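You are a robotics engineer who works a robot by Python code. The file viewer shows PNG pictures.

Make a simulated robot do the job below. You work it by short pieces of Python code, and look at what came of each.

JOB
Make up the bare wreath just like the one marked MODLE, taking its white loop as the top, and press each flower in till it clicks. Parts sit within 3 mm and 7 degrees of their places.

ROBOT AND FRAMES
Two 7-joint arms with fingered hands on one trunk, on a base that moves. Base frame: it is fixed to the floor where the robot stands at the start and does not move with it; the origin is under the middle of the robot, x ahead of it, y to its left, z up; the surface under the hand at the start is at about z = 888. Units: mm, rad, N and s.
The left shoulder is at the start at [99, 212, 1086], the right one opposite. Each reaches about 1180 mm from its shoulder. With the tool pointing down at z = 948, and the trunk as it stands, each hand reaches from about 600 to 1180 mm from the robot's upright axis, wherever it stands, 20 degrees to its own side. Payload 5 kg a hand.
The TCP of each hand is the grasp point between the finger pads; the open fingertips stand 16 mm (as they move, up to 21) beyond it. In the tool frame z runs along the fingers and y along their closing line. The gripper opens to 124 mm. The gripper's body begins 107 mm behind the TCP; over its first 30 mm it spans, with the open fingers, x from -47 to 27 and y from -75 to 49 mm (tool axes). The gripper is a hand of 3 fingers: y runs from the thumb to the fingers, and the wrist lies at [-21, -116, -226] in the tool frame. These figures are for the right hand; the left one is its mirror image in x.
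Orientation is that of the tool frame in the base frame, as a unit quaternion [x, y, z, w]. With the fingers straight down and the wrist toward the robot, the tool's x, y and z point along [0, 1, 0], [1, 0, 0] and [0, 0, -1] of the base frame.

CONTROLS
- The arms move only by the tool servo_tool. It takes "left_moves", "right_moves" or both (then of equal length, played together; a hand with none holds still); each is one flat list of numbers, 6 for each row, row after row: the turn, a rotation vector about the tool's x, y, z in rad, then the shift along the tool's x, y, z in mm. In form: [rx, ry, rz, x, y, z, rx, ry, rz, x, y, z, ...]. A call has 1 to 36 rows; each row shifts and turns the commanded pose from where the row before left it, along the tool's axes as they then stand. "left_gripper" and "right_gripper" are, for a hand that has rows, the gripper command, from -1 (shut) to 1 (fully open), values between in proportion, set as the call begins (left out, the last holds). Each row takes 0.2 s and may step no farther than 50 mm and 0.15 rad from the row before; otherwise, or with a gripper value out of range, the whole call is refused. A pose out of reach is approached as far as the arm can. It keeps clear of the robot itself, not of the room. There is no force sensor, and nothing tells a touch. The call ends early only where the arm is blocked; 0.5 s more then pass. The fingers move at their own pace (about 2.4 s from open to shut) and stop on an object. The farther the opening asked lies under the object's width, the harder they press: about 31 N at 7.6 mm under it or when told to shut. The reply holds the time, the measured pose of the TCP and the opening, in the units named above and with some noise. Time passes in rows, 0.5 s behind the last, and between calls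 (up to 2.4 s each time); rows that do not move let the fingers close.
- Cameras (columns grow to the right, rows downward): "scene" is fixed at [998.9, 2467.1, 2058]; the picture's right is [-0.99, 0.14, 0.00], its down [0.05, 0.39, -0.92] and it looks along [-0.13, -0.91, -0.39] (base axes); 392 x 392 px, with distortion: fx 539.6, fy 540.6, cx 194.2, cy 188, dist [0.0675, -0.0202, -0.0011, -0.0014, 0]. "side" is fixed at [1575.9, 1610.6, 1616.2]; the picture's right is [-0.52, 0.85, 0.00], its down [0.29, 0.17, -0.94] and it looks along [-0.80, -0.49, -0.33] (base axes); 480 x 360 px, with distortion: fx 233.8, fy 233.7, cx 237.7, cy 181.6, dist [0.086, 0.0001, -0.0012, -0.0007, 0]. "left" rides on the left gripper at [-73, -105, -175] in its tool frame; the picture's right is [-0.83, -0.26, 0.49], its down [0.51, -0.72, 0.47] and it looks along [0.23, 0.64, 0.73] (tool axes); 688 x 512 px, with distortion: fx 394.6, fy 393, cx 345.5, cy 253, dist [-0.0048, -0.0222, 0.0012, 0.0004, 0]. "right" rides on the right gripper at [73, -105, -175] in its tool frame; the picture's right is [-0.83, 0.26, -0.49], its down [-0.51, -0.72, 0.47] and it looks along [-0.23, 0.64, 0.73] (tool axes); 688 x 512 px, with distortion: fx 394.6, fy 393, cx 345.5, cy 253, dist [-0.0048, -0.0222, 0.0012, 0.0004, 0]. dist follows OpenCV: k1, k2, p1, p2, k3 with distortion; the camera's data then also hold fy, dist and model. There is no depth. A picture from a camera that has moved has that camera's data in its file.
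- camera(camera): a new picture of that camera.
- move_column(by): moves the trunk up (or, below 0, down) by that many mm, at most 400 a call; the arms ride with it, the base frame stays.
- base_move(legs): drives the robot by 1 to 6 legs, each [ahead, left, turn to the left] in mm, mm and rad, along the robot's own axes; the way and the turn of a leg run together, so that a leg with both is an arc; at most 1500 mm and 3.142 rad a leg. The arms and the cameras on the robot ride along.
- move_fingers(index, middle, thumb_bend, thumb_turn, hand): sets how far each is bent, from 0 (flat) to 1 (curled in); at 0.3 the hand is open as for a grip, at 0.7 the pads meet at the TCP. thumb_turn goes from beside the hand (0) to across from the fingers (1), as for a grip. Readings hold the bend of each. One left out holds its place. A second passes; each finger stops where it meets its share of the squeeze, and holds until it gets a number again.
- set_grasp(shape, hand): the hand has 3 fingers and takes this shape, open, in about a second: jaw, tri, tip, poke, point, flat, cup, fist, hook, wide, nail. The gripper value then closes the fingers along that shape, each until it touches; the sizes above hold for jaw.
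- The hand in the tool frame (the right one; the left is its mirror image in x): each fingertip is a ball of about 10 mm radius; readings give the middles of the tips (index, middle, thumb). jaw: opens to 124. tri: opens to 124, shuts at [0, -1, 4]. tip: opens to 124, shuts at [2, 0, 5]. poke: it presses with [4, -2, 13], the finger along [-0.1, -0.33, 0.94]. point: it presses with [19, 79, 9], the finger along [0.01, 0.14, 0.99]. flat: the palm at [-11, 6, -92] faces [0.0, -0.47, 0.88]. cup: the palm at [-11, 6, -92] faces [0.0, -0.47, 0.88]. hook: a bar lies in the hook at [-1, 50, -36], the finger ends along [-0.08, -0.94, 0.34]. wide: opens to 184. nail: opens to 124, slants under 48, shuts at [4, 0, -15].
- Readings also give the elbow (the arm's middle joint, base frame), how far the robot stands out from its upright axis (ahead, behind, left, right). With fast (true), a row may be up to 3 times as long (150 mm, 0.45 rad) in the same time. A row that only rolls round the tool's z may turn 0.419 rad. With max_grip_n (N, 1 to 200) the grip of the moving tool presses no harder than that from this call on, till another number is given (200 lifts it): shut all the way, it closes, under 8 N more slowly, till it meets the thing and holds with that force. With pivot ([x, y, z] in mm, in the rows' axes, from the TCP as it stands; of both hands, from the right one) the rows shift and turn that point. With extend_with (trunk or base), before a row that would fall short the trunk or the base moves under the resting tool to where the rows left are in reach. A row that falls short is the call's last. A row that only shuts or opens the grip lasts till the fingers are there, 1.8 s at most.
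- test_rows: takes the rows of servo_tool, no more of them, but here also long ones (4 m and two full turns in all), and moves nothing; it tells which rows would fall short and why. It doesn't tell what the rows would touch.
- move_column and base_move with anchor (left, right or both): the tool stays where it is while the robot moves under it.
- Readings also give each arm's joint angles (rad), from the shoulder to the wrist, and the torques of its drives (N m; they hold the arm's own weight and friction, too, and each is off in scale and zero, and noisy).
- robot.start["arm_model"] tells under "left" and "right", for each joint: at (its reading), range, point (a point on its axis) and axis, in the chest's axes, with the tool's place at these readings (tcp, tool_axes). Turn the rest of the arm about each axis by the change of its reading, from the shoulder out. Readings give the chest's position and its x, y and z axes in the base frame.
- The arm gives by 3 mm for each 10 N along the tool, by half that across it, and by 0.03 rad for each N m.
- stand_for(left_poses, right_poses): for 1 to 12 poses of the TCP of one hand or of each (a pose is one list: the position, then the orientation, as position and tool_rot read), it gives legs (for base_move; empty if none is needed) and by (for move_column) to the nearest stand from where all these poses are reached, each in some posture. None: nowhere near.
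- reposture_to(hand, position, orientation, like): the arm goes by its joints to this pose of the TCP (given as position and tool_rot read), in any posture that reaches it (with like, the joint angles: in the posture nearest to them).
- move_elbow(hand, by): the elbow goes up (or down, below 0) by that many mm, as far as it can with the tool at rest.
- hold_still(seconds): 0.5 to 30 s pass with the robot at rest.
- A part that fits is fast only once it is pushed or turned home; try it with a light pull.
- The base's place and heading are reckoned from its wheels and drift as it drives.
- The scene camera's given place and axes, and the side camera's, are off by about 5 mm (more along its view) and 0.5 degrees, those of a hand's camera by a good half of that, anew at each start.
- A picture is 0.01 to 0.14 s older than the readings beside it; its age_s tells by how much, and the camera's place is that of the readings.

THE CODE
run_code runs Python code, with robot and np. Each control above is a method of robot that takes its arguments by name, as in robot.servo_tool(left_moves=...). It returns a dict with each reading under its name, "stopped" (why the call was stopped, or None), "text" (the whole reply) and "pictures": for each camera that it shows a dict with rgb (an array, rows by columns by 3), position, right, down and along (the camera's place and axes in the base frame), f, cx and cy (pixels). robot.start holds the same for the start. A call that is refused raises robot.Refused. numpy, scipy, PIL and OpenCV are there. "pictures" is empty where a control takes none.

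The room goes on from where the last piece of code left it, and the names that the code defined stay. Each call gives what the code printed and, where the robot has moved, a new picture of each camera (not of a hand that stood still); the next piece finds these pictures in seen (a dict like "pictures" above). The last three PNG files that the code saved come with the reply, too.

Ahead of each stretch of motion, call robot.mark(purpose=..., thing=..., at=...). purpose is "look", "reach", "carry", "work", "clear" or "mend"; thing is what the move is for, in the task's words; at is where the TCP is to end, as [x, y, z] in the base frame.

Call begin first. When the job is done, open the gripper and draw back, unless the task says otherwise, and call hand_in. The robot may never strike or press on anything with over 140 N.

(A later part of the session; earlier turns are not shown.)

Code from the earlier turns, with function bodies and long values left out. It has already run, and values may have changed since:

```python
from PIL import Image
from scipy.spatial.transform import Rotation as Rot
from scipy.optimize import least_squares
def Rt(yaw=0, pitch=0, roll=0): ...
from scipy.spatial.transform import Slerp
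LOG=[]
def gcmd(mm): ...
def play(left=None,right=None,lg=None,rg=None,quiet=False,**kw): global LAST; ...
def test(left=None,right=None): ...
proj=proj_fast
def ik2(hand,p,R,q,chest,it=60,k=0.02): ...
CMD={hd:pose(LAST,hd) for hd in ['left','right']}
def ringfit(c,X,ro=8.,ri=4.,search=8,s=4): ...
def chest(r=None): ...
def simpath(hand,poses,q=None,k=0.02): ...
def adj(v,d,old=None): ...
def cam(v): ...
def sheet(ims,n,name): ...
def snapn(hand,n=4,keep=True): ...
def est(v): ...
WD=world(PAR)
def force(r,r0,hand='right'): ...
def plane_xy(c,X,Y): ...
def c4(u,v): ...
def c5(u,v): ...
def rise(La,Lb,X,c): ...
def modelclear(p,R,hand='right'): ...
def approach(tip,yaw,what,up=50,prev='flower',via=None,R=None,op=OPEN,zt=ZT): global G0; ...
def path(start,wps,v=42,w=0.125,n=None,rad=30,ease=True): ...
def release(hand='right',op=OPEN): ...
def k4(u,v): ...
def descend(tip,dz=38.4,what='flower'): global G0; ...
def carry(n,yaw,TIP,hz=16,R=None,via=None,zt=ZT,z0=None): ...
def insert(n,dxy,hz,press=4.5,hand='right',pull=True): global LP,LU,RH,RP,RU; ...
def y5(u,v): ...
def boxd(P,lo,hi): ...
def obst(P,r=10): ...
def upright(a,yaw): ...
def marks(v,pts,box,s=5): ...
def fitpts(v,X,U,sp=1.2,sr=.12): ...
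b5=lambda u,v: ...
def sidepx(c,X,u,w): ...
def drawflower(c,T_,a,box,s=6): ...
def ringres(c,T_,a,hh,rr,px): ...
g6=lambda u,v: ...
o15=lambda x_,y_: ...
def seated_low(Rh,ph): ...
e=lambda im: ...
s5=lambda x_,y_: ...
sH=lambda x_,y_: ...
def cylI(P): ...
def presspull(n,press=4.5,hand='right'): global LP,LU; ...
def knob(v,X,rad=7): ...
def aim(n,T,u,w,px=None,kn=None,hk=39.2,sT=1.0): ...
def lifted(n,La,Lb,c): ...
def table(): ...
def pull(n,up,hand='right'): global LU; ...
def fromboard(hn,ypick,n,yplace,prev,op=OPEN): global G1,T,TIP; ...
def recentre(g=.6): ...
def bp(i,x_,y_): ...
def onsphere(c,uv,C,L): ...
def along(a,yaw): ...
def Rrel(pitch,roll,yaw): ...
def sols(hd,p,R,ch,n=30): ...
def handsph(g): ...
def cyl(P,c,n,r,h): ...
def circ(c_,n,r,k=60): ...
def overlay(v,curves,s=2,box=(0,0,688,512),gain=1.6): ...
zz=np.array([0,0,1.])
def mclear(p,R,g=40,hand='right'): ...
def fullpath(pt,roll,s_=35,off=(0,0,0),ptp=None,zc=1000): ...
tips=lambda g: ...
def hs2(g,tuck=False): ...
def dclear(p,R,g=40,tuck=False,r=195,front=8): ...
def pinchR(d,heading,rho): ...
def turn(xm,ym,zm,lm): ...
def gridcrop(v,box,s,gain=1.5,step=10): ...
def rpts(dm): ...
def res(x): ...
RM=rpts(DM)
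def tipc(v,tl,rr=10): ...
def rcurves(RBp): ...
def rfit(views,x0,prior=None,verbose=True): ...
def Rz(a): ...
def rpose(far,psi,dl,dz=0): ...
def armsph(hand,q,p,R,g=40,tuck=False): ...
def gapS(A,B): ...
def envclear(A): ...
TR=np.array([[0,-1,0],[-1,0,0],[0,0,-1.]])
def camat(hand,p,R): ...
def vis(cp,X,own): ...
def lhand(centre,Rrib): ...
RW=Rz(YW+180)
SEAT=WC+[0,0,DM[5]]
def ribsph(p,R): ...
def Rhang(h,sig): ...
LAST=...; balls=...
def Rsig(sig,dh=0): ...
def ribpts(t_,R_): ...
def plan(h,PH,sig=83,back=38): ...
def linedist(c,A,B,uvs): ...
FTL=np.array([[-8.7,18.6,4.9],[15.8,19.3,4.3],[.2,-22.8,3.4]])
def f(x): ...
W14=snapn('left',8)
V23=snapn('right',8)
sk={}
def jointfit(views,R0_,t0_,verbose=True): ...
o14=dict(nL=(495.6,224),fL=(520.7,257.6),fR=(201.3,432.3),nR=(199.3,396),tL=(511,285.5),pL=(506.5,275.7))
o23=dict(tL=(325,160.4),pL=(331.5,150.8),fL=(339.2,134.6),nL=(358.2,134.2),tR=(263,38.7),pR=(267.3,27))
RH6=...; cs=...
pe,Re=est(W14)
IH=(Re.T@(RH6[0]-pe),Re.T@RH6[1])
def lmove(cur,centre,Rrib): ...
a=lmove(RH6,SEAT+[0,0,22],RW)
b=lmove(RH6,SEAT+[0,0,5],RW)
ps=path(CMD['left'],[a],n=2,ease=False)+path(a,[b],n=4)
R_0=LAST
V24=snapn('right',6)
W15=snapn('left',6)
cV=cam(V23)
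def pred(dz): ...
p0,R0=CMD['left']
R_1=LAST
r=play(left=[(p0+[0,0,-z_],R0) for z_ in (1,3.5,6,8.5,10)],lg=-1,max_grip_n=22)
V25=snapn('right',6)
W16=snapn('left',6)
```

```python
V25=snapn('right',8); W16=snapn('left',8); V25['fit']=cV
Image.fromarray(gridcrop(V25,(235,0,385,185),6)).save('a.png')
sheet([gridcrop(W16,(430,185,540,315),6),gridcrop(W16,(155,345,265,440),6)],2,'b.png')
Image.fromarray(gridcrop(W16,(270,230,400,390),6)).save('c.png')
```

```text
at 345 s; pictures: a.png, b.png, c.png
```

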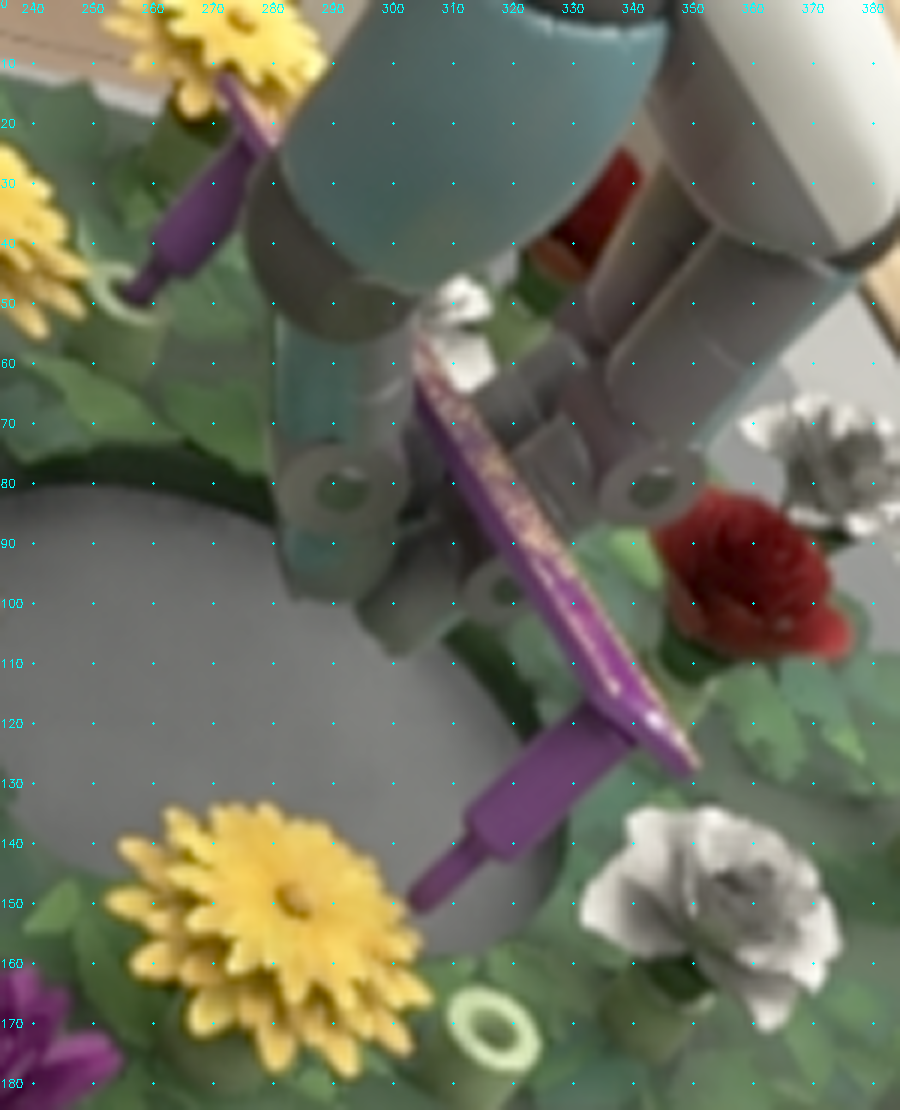

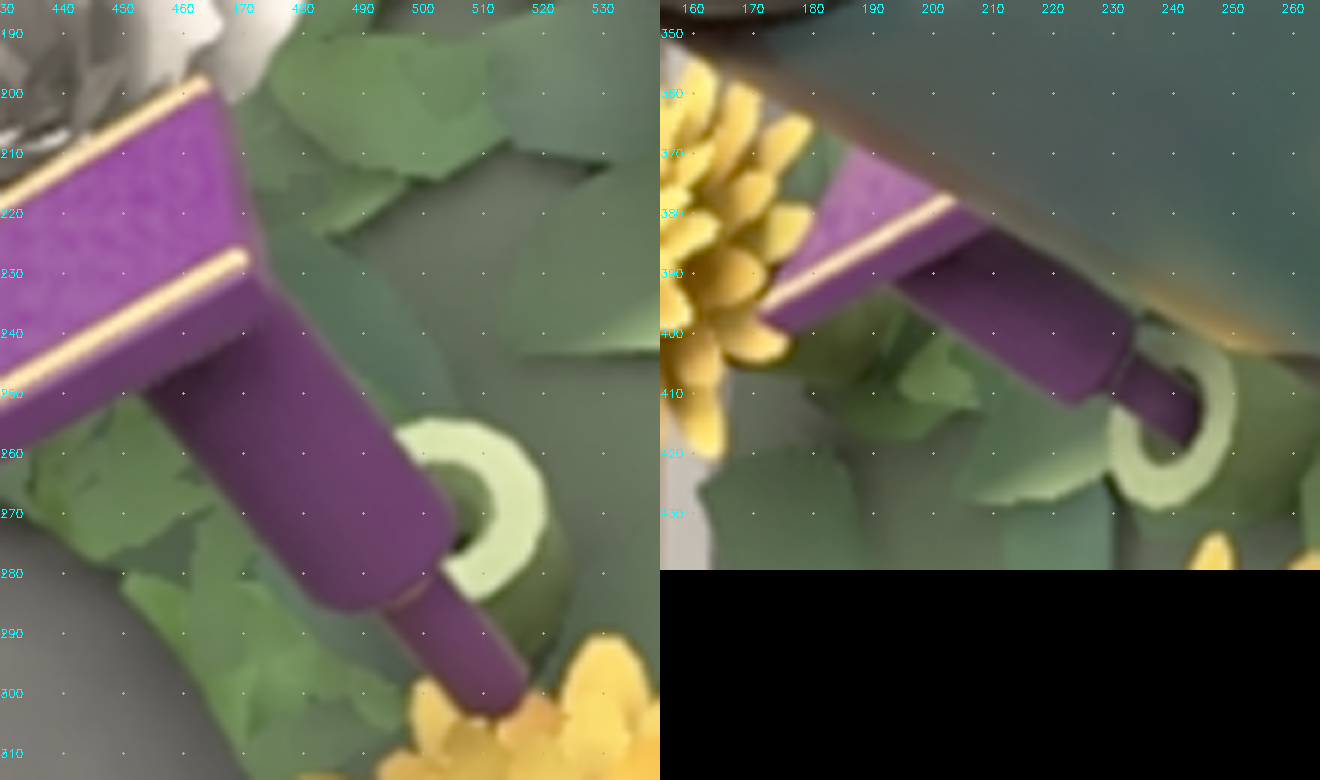

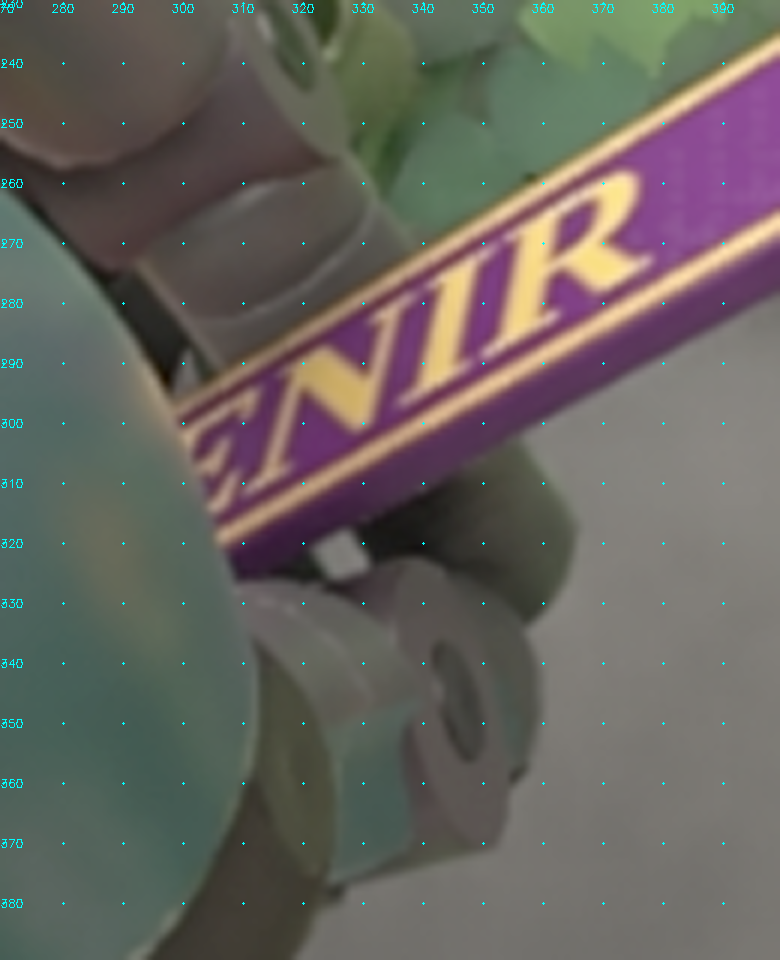

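```python
o16=dict(nL=(464,198.3),fL=(470.5,227.2),tL=(511.3,297.8),pL=(493,274.5),pR=(226.5,404),fR=(171.5,394.8))
o25=dict(tL=(304.7,149.7),pL=(317,138),fL=(337.5,115),nL=(350.5,127),pR=(263.7,41.8),fR=(272.3,12))
W16.pop('fit',None); b16=adj(cam(W16),[.65,-.24,-.4,.34,-.22,.35])
RH7,cs=jointfit([(b16,o16,dict(I90=(504,269.5),I270=(240,414)),.6,1.5,.2),(cV,o25,sk['V'],.5,.2,.03)],Rot.from_euler('y',30,degrees=True).as_matrix()@RW,SEAT+[10,0,15])
W16['fit']=cs[0]; pe,Re=est(W16); print('centre',RH7[0]-SEAT,'tcp',pe,pe-CMD['left'][0])
IH7=(Re.T@(RH7[0]-pe),Re.T@RH7[1]); print('in hand',IH7[0],np.degrees(Rot.from_matrix(IH7[1]@TR).as_rotvec()))
for nm,v_ in dict(finger_edge_low=(-12.3,0,-3.5),finger_edge_top=(-12.3,0,-.4),thumb_edge_low=(12.3,0,-3.5),thumb_edge_top=(12.3,0,-.4),com=(0,0,-7.9)).items(): print(nm,IH7[1]@v_+IH7[0],RH7[1]@v_+RH7[0]-SEAT)
print('R tip rel I120 head',RH7[1]@RM['tL']+RH7[0]-WD['I120'])
Image.fromarray(overlay(V25,rcurves(RH7),6,(235,0,385,185),1.3)).save('a.png')
```

```text
max res 2.6 sd [0.31 0.23 0.37 0.12 0.38 0.11]
cams [[-0.31  0.46  1.47 -0.05  0.1  -0.06]
 [-0.05  0.02  0.02 -0.01 -0.    0.01]]
R peg tip - I90 [-26.85   5.55  28.62] S peg tip - I270 [-0.03  0.85 -5.4 ] shoulders [-20.17   7.16  41.77] [6.65 2.46 7.75] rot [ -8.99  26.12 -10.72]
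centre [ 7.95  8.35 21.04] tcp [725.52 478.01 916.03] [ 0.65  0.67 -1.85]
in hand [ 10.21   4.12 -29.26] [ 24.1  -10.07  11.33]
finger_edge_low [  6.99  13.65 -21.36] [17.24  5.53 12.72]
finger_edge_top [  7.38  14.95 -24.14] [18.64  5.87 15.47]
thumb_edge_low [ 12.54  -8.35 -30.87] [-4.49 10.41 23.16]
thumb_edge_top [ 12.94  -7.04 -33.65] [-3.1  10.74 25.91]
com [  9.2    0.8  -22.16] [ 4.4   7.49 14.04]
R tip rel I120 head [20.81 -3.38 28.62]
at 345 s; pictures: a.png
```

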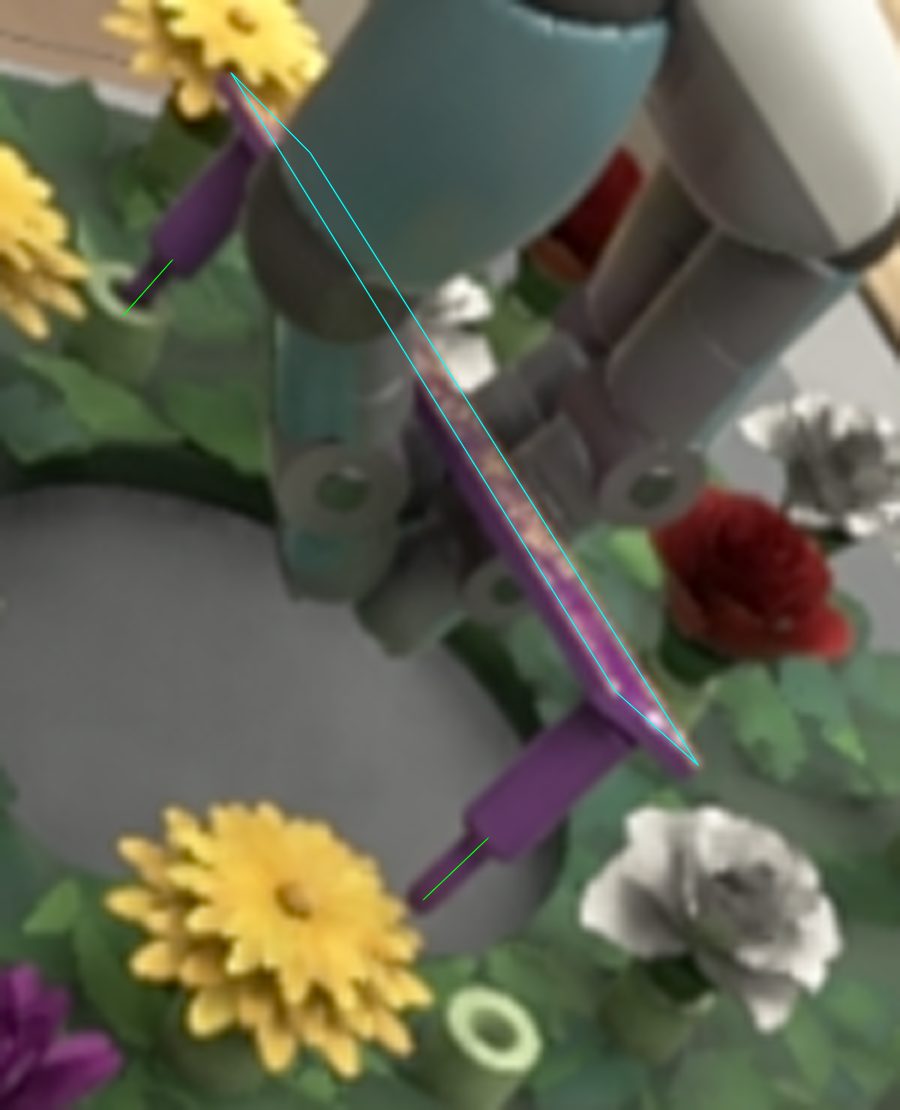

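```python
p0,R0=CMD['left']; R1=Rz(-5)@R0
ps=path(CMD['left'],[(p0+[-10,1,6.5],Rz(-3)@R0),(p0+[-16,2,9],R1),(p0+[-15,2,14],R1)],n=7,rad=3)
robot.mark(purpose='mend',thing='SOUVENIR ribbon that popped up, right it in the cradle of the fingers',at=ps[-1][0].tolist())
r=play(left=ps); print(r['left_fingertips'])
V26=snapn('right',6); W17=snapn('left',6); V26['fit']=cV
Image.fromarray(gridcrop(V26,(225,0,385,185),6)).save('a.png')
sheet([gridcrop(W17,(430,175,560,315),5.5),gridcrop(W17,(145,335,275,450),5.5)],2,'b.png')
```

```text
left pos [709.3 479.6 931.4] err [-0.57  0.26 -0.48] roterr [-0.43 -0.29  0.18] gap 0.0 q [1.56, 0.99, -0.97, 2.09, 0.88, -1.46, 0.89]
t 347.0 stopped None
[[-7.6, 5.7, 5.1], [15.5, 7.1, 3.2], [0.5, -7.1, 2.2]]
at 347 s; pictures: scene, left, side, a.png, b.png
```

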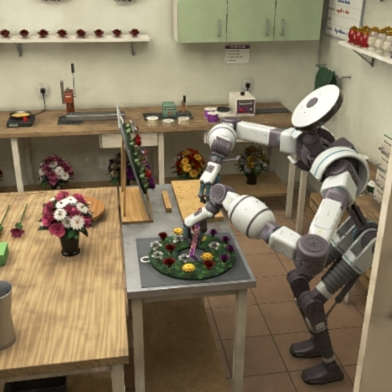

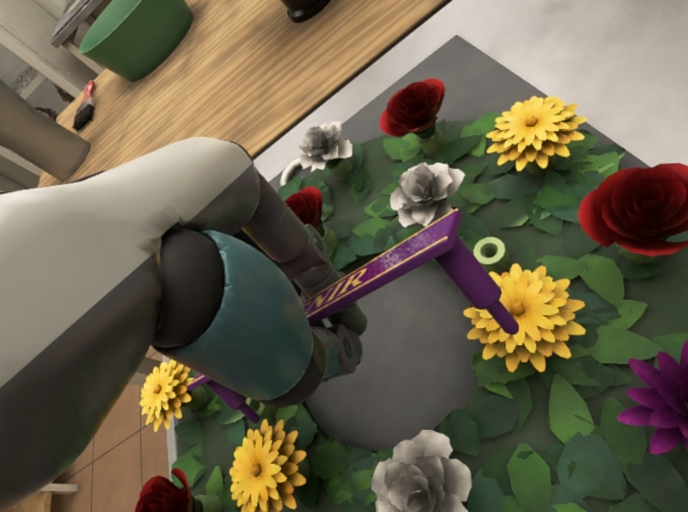

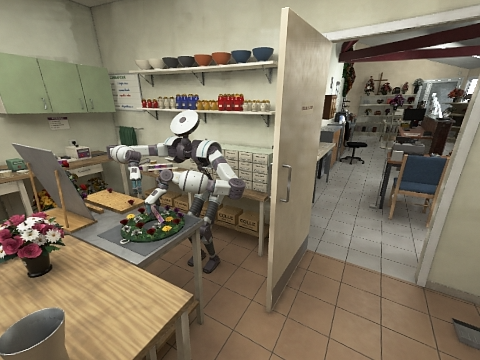

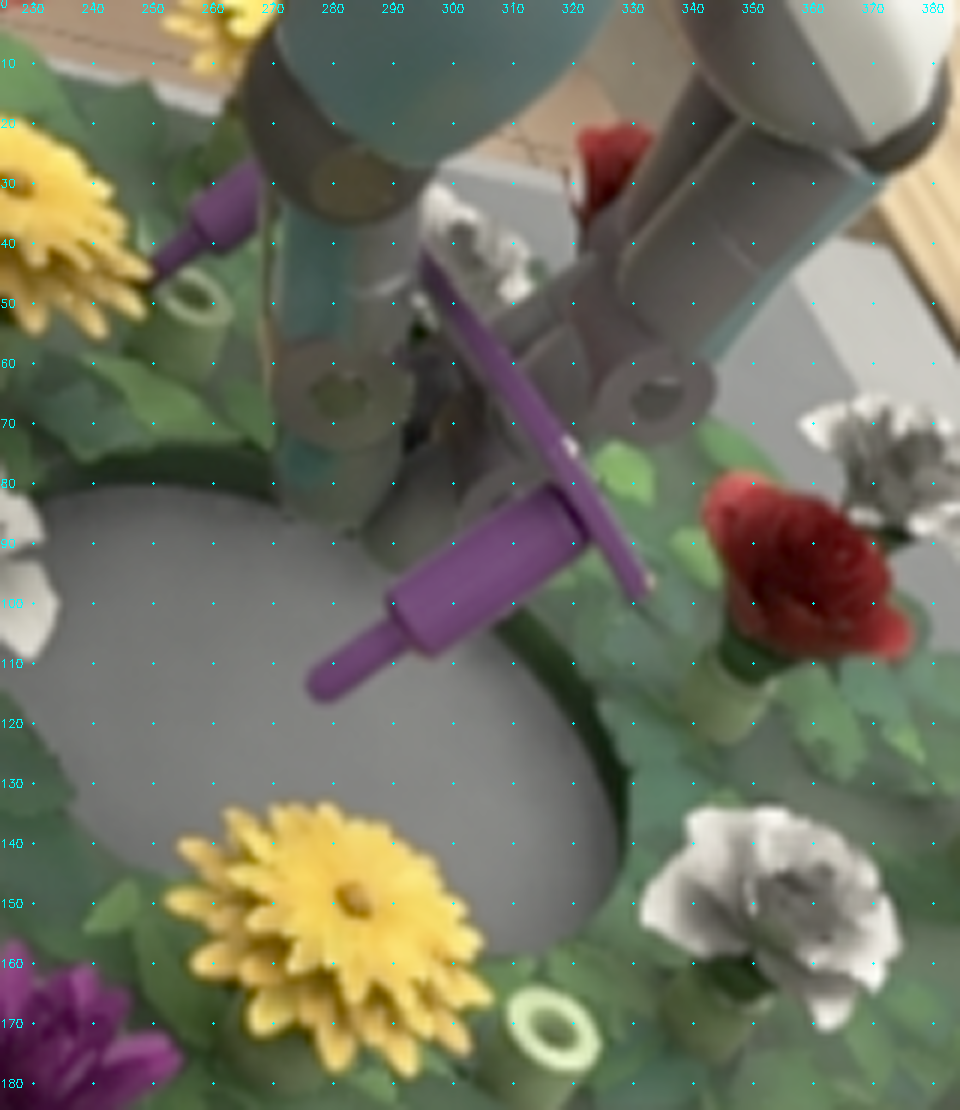

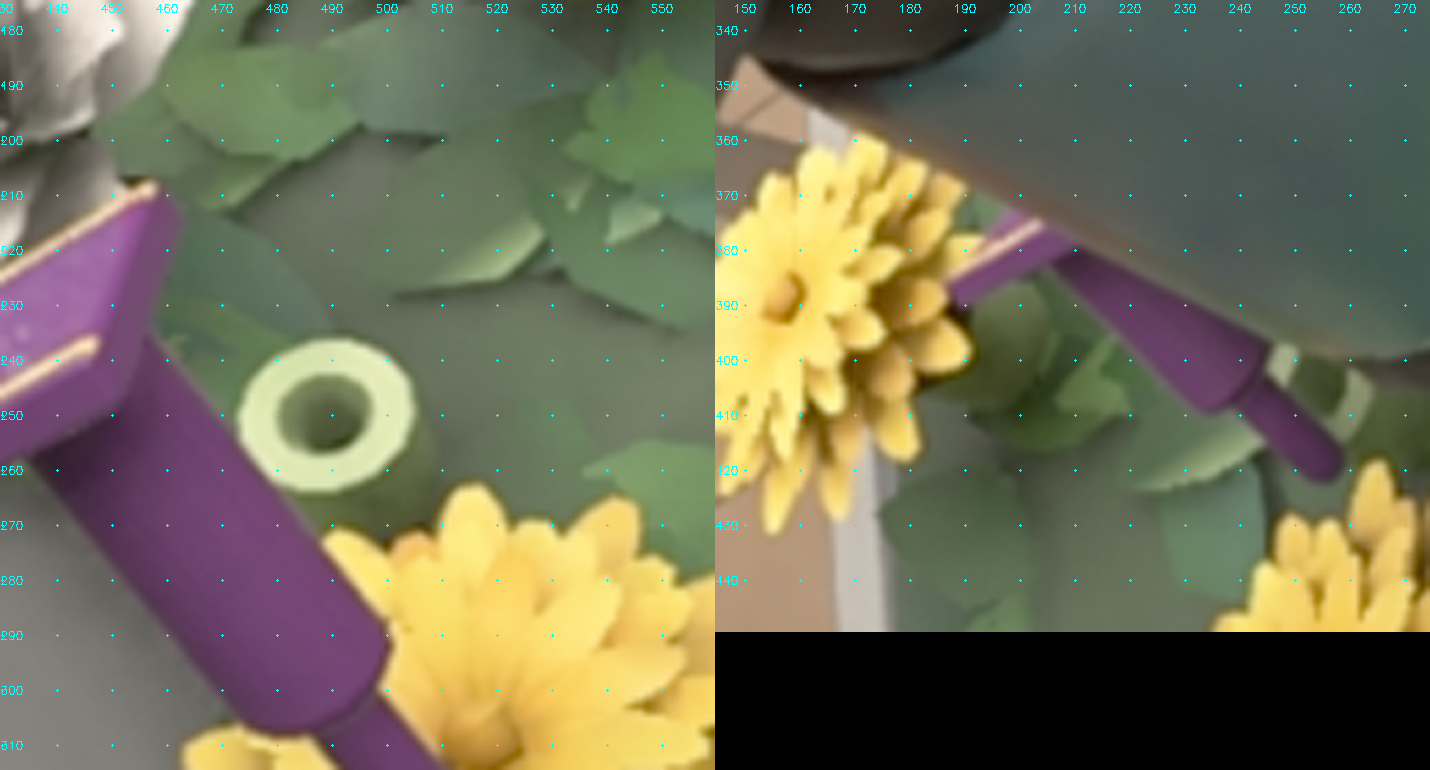

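```python
V26=snapn('right',8); W17=snapn('left',8); V26['fit']=cV
sheet([gridcrop(W17,(440,270,540,350),7),gridcrop(W17,(280,255,380,335),7)],2,'b.png')
o17=dict(nL=(457.7,208.7),fL=(447,237),pL=(490,296.5),tL=(510.5,326.5),pR=(239.5,403),tR=(254.7,417.7),fR=(187,385.5))
o26=dict(tL=(278.7,113.5),pL=(293.5,103.5),nL=(333,97),fL=(320,75),pR=(259.5,37.3),tR=(249.7,45.3))
W17.pop('fit',None); b17=adj(cam(W17),[.65,-.24,-.4,.34,-.22,.35])
uv,q=ringfit(b17|{'rgb':W17['rgb']},WD['I90'],ro=9.1,ri=4.3,search=10); print(uv,q)
RH8,cs=jointfit([(b17,o17,dict(I90=uv,I270=(254,405)),.7,1.5,.2),(cV,o26,sk['V'],.6,.2,.03)],Rot.from_euler('y',10,degrees=True).as_matrix()@RH7[1],RH7[0]+[-10,0,15])
W17['fit']=cs[0]; pe,Re=est(W17); print('centre',RH8[0]-SEAT,'tcp',pe,pe-CMD['left'][0])
IH8=(Re.T@(RH8[0]-pe),Re.T@RH8[1]); print('in hand',IH8[0],np.degrees(Rot.from_matrix(IH8[1]@TR).as_rotvec())); print(IH8[1])
for IHx in (IH7,IH8):
  for xs in (-8,0,15):
    o=[]
    for v_ in ((-12.3,0,-2),(12.3,0,-2)):
        a=IHx[1]@v_+IHx[0]; d=IHx[1][:,1]; o.append((a+d*(xs-a[0])/d[0]).round(1))
    print(xs,'finger edge',o[0],'thumb edge',o[1])
Image.fromarray(overlay(V26,rcurves(RH8),6,(225,0,385,185),1.3)).save('a.png')
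```

```text
[488.53 249.95] 0.9537808895111084
max res 3.2 sd [0.34 0.3  0.41 0.12 0.36 0.14]
cams [[-0.35 -0.2   0.86 -0.2   0.28  0.17]
 [-0.09  0.05  0.04 -0.01 -0.    0.  ]]
R peg tip - I90 [-65.66  16.51  61.1 ] S peg tip - I270 [-10.42  -0.84   3.07] shoulders [-56.29  17.56  72.56] [-1.05  0.21 14.53] rot [-12.64  37.65 -23.31]
centre [-8.04 11.21 36.11] tcp [709.94 479.22 931.23] [ 0.07 -0.12 -0.65]
in hand [ 12.     2.81 -29.11] [ 35.03 -14.44  19.44]
[[ 0.38 -0.91  0.13]
 [-0.77 -0.24  0.6 ]
 [-0.52 -0.33 -0.79]]
-8 finger edge [ -8.   11.9 -26. ] thumb edge [ -8.  -11.  -36.7]
0 finger edge [  0.   13.1 -24.3] thumb edge [  0.   -9.7 -35. ]
15 finger edge [ 15.   15.5 -21. ] thumb edge [ 15.   -7.4 -31.7]
-8 finger edge [ -8.    7.2 -26.6] thumb edge [ -8.  -14.1 -42.6]
0 finger edge [  0.    9.2 -23.7] thumb edge [  0.  -12.  -39.8]
15 finger edge [ 15.   13.1 -18.3] thumb edge [ 15.   -8.2 -34.4]
at 347 s; pictures: b.png, a.png
```

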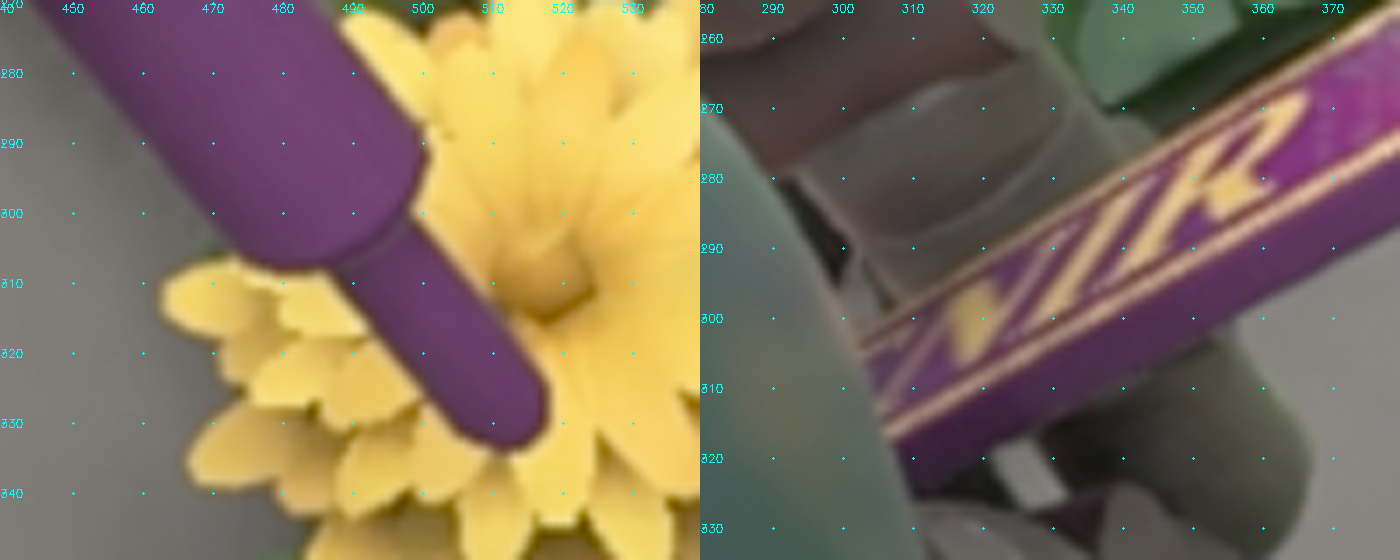

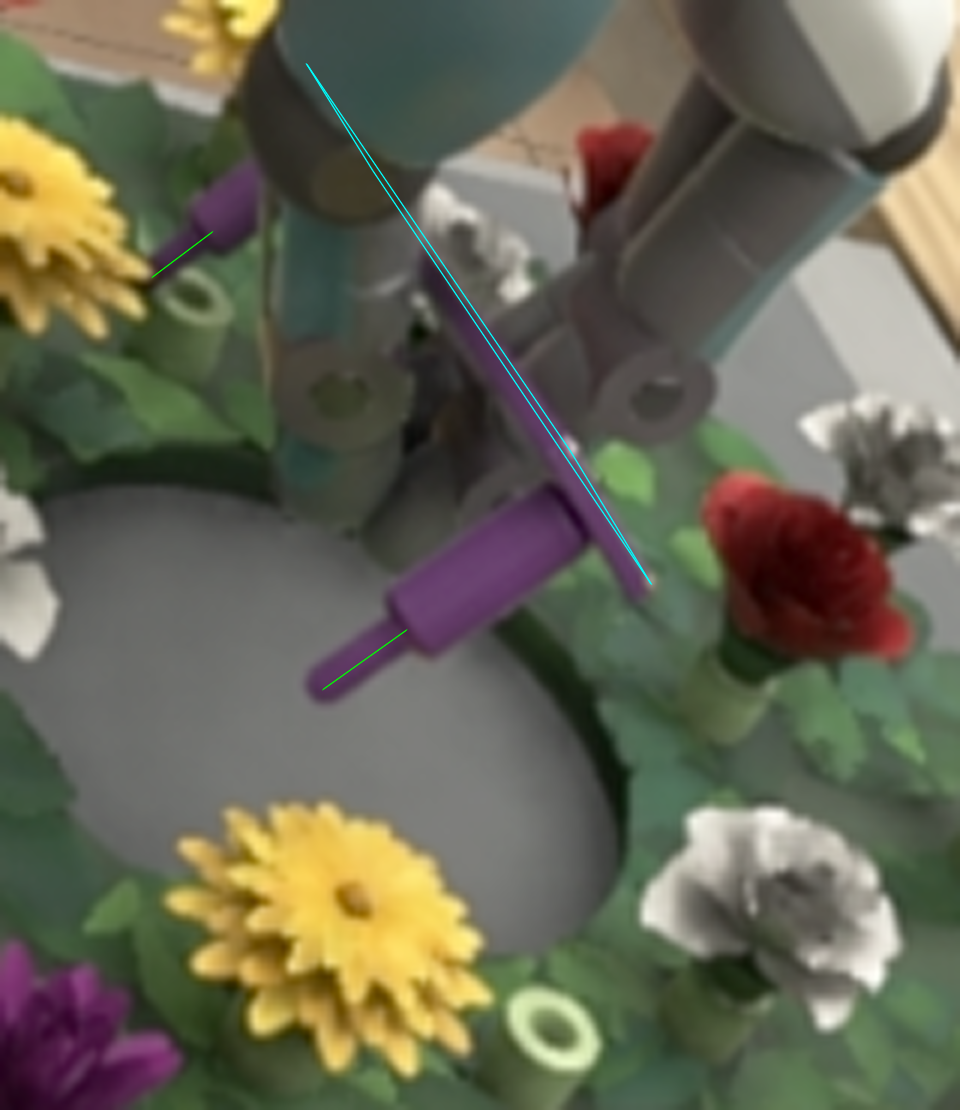

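```python
dT=np.array([1.7,41,2.8]); mT=np.array([1.2,-1,3.7])
def Apinch(rho):
    """right tool orientation in the ribbon frame: pinch line across the plate, hand leaning rho toward the R end"""
    d=dT/np.linalg.norm(dT); z=np.array([0,0,1.])-d*d[2]; z/=np.linalg.norm(z); A=np.stack([np.cross(d,z),d,z],1)
    y_=np.array([-1.,0,0]); z_=np.array([0,-np.sin(np.radians(rho)),-np.cos(np.radians(rho))]); return np.stack([np.cross(y_,z_),y_,z_],1)@A.T
PN=np.array([0,90,-2.])
def rhand(RBp,rho,off=(0,0,0)):
    R=RBp[1]@Apinch(rho); return RBp[0]+RBp[1]@(PN+off)-R@mT,R
AL=armsph('left',LAST['left_joint angles'],*CMD['left'],0)
for rho in (45,55,65):
    g=rhand(RH8,rho); pre=rhand(RH8,rho,(0,32,3))
    ps=path(CMD['right'],[(pre[0]+[-25,-70,25],Slerp([0,1],Rot.from_matrix([CMD['right'][1],g[1]]))(.8).as_matrix()),pre],v=35,rad=40)+[g]
    fin=rhand((SEAT+[0,0,11],RW),rho); hv=rhand((SEAT+[0,0,32],RW),rho)
    sr=simpath('right',ps+path(g,[hv,fin],n=8)); B=[armsph('right',s_[1],*p_,40,True) for s_,p_ in zip(sr,ps+path(g,[hv,fin],n=8))]
    pLf=(np.r_[SEAT[:2]+[-3,0],SEAT[2]+9-2-33.6],Rt(1)); qL=ik2('left',*pLf,LAST['left_joint angles'],chest())[1]; ALf=armsph('left',qL,*pLf,0)
    print(rho,len(ps),g[0].round(),'gap',round(min(gapS(AL,b) for b in B[:len(ps)])),'final gap',round(gapS(ALf,B[-1])),'q',sr[len(ps)-1][1],sr[-1][1],'wreath',min(envclear(b)['wreath'] for b in B[:len(ps)]),
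      {k:round((cyl(B[-1][:,:3],WD[k]+[0,0,35],zz,23,35)-B[-1][:,3]).min()) for k in ('I60','I120','O75','O105')})
    print('  ',test(right=ps).split('\n')[0][:150])
print({k:round((cyl(ALf[:,:3],WD[k]+[0,0,35],zz,23,35)-ALf[:,3]).min()) for k in ('I0','I180','I60','I120','I240','I300')})
```

```text
45 16 [688. 405. 989.] gap 27 final gap 28 q [ 2.16  0.39 -1.56  1.81 -1.77  1.39 -0.9 ] [ 1.88  0.61 -1.57  2.   -2.58  0.86 -1.1 ] wreath 36 {'I60': 2, 'I120': -5, 'O75': 8, 'O105': 21}
   every row is in reach
55 16 [688. 405. 989.] gap 25 final gap 52 q [ 2.08  0.44 -1.51  1.91 -1.92  1.34 -0.74] [ 1.71  0.65 -1.43  1.99 -2.67  0.74 -1.07] wreath 36 {'I60': 2, 'I120': -4, 'O75': 0, 'O105': 14}
   every row is in reach
65 17 [687. 405. 989.] gap 26 final gap 53 q [ 2.    0.49 -1.47  2.   -2.09  1.3  -0.57] [ 1.49  0.64 -1.24  1.98 -2.72  0.62 -1.1 ] wreath 37 {'I60': 3, 'I120': -4, 'O75': -8, 'O105': 8}
   every row is in reach
{'I0': 20, 'I180': 26, 'I60': 37, 'I120': 46, 'I240': 48, 'I300': 29}
at 347 s; pictures: scene, side
```

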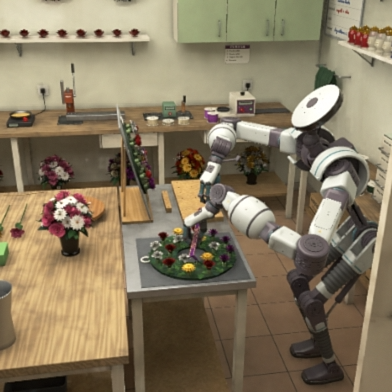

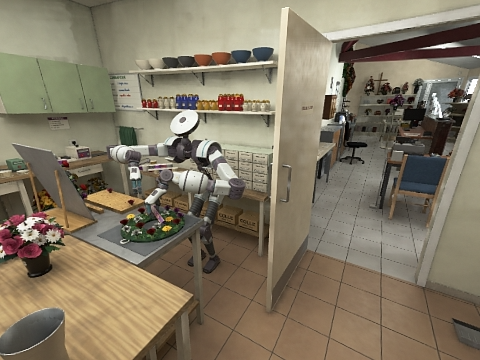

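```python
RHO=49; CMD['right']=(CMD['right'][0]+.8*(est(V26)[0]-CMD['right'][0]),Slerp([0,1],Rot.from_matrix([CMD['right'][1],est(V26)[1]]))(.6).as_matrix())
g=rhand(RH8,RHO); pre=rhand(RH8,RHO,(0,30,1))
ps=path(CMD['right'],[(pre[0]+[-20,-60,22],Slerp([0,1],Rot.from_matrix([CMD['right'][1],g[1]]))(.8).as_matrix()),pre],v=35,rad=40)
t=test(right=ps); print(len(ps),t[:40])
if 'every row' in t:
    robot.mark(purpose='mend',thing='SOUVENIR ribbon wedged in the left fingers, take its end',at=g[0].tolist())
    LAST=r=robot.set_grasp(shape='tip',hand='right'); LOG.append(r)
    r=play(right=ps,rg=gcmd(41)); print(r['right_fingertips'],r['left_fingertips'])
    V27=snapn('right',6); W18=snapn('left',6); W18['fit']=cam(W17)
    pe,Re=est(V27); tr=np.array(r['right_fingertips'])[[0,2]]@Re.T+pe; print((tr-RH8[0])@RH8[1])
    Image.fromarray(overlay(V27,balls(cam(V27),tr,9.3)+rcurves(RH8),3.5,(130,170,430,450),1.3)).save('a.png')
    Image.fromarray(overlay(W18,balls(cam(W18),tr,9.3)+rcurves(RH8),3.5,(380,80,688,360),1.3)).save('b.png')
```

```text
15 every row is in reach
right fingertips a
right pos [ 678.4  377.2 1001.2] err [-1.83 -0.86  1.69] roterr [ 0.03 -0.    0.22] gap 42.2 q [2.02, 0.46, -1.39, 1.91, -1.88, 1.49, -0.87]
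t 351.3 stopped None
[[0.9, 29.8, 4.9], [-13.1, -3.9, -55.6], [-0.2, -31.2, 4.7]] [[-9.3, 6.0, 5.0], [15.5, 7.1, 3.2], [0.5, -7.1, 2.2]]
[[-29.23 124.    -1.4 ]
 [ 31.65 120.32  -3.01]]
at 351 s; pictures: scene, right, side, a.png, b.png
```

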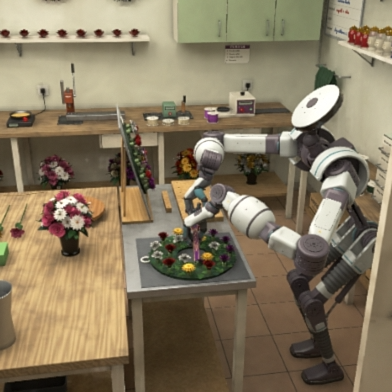

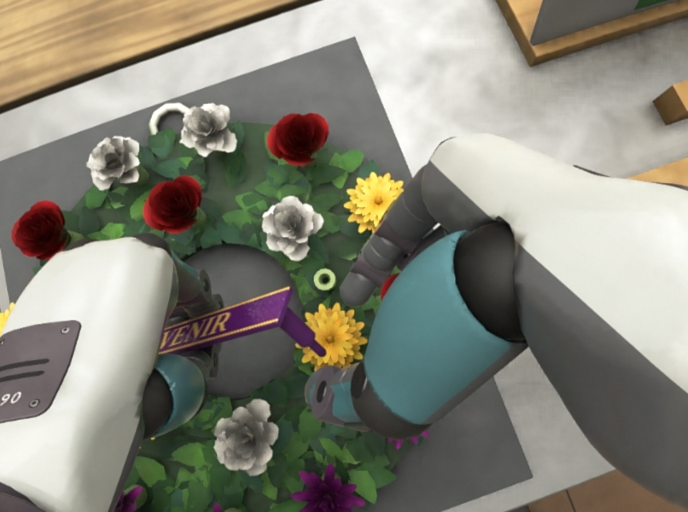

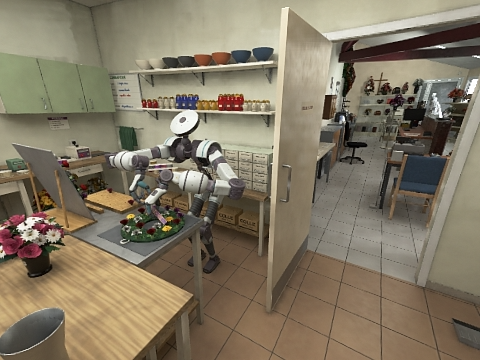

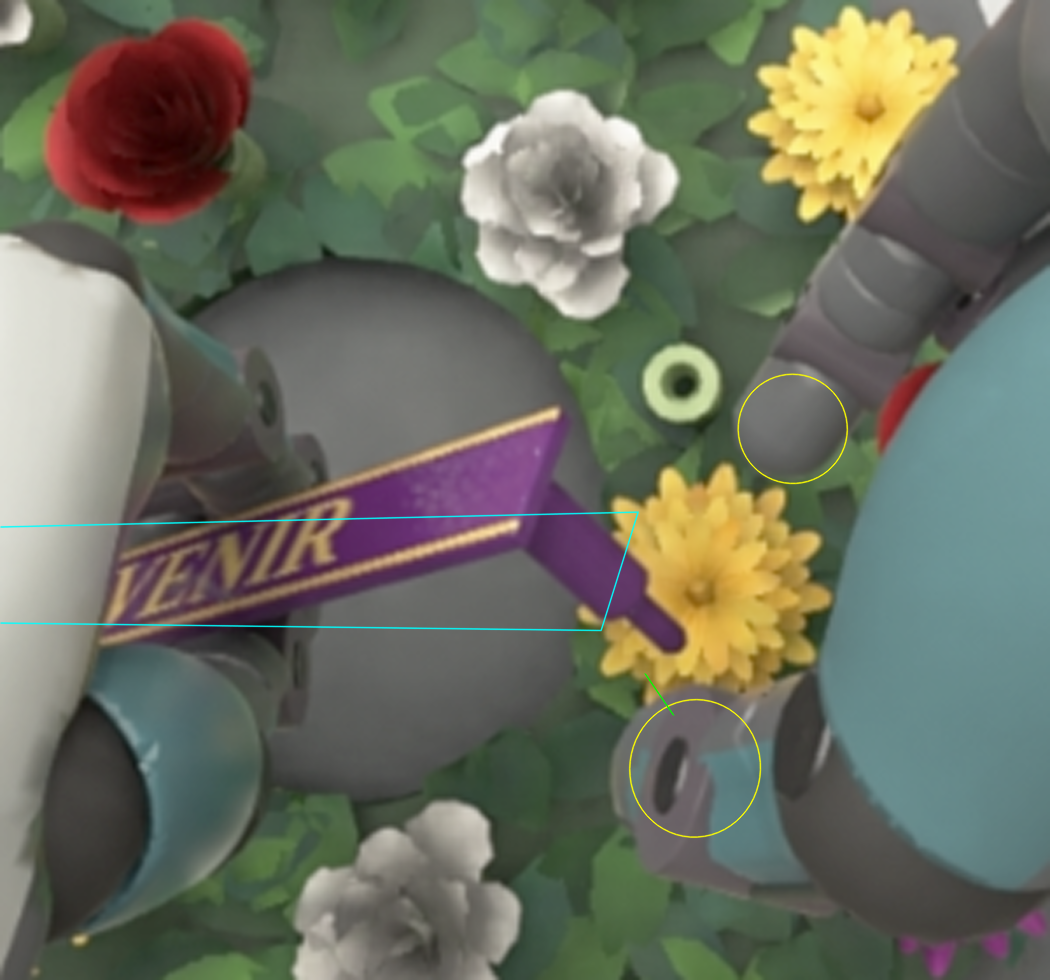

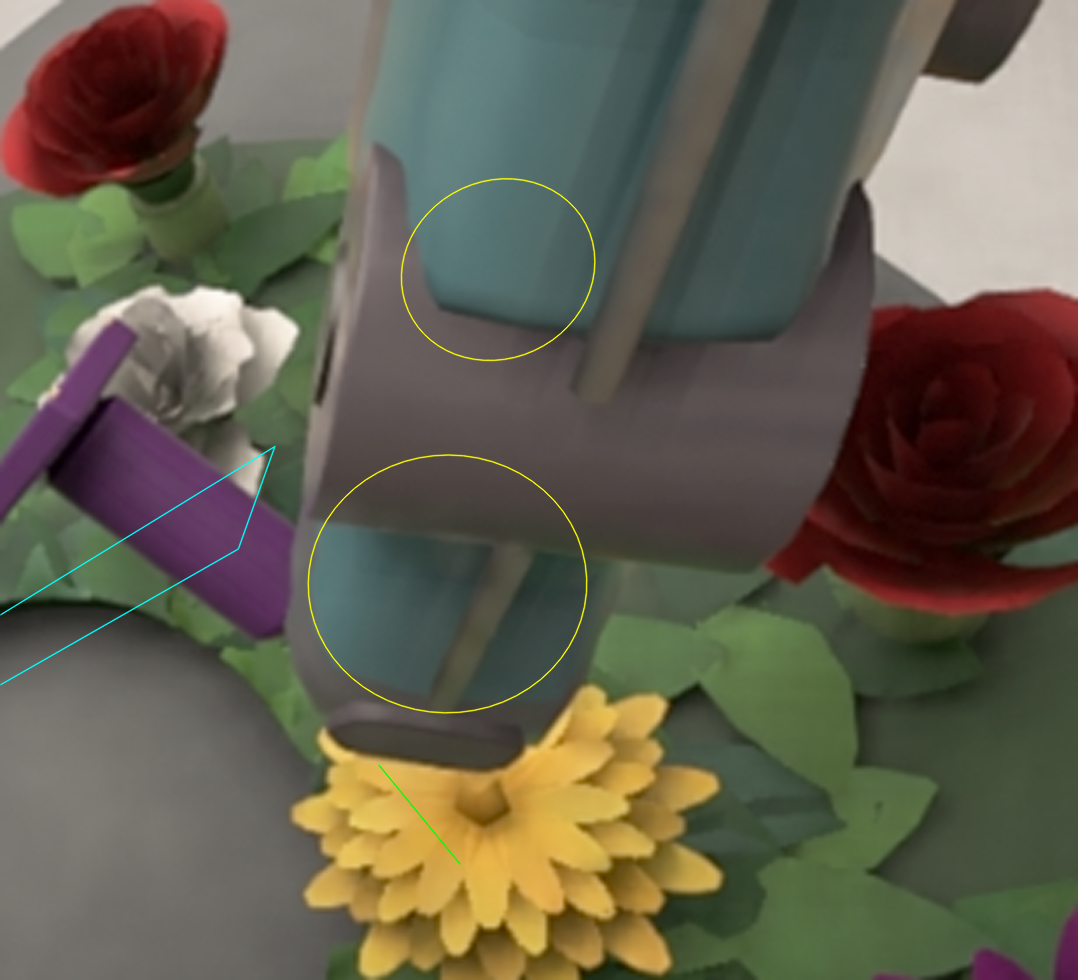

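```python
V27=snapn('right',8); W18=snapn('left',8); W18['fit']=cam(W17)
sheet([gridcrop(V27,(260,265,345,365),8),gridcrop(W18,(375,160,475,270),7)],2,'a.png')
sheet([gridcrop(W18,(180,345,310,460),6),gridcrop(W18,(280,200,410,340),5)],2,'b.png')
uv27,q=ringfit(cam(V27)|{'rgb':V27['rgb']},WD['I90'],ro=9.1,ri=4.3,search=10); print(uv27,q,proj(cam(V27),WD['I90']))
```

```text
[324.12 278.81] 0.972207248210907 [[324.66 280.79]]
at 351 s; pictures: a.png, b.png
```

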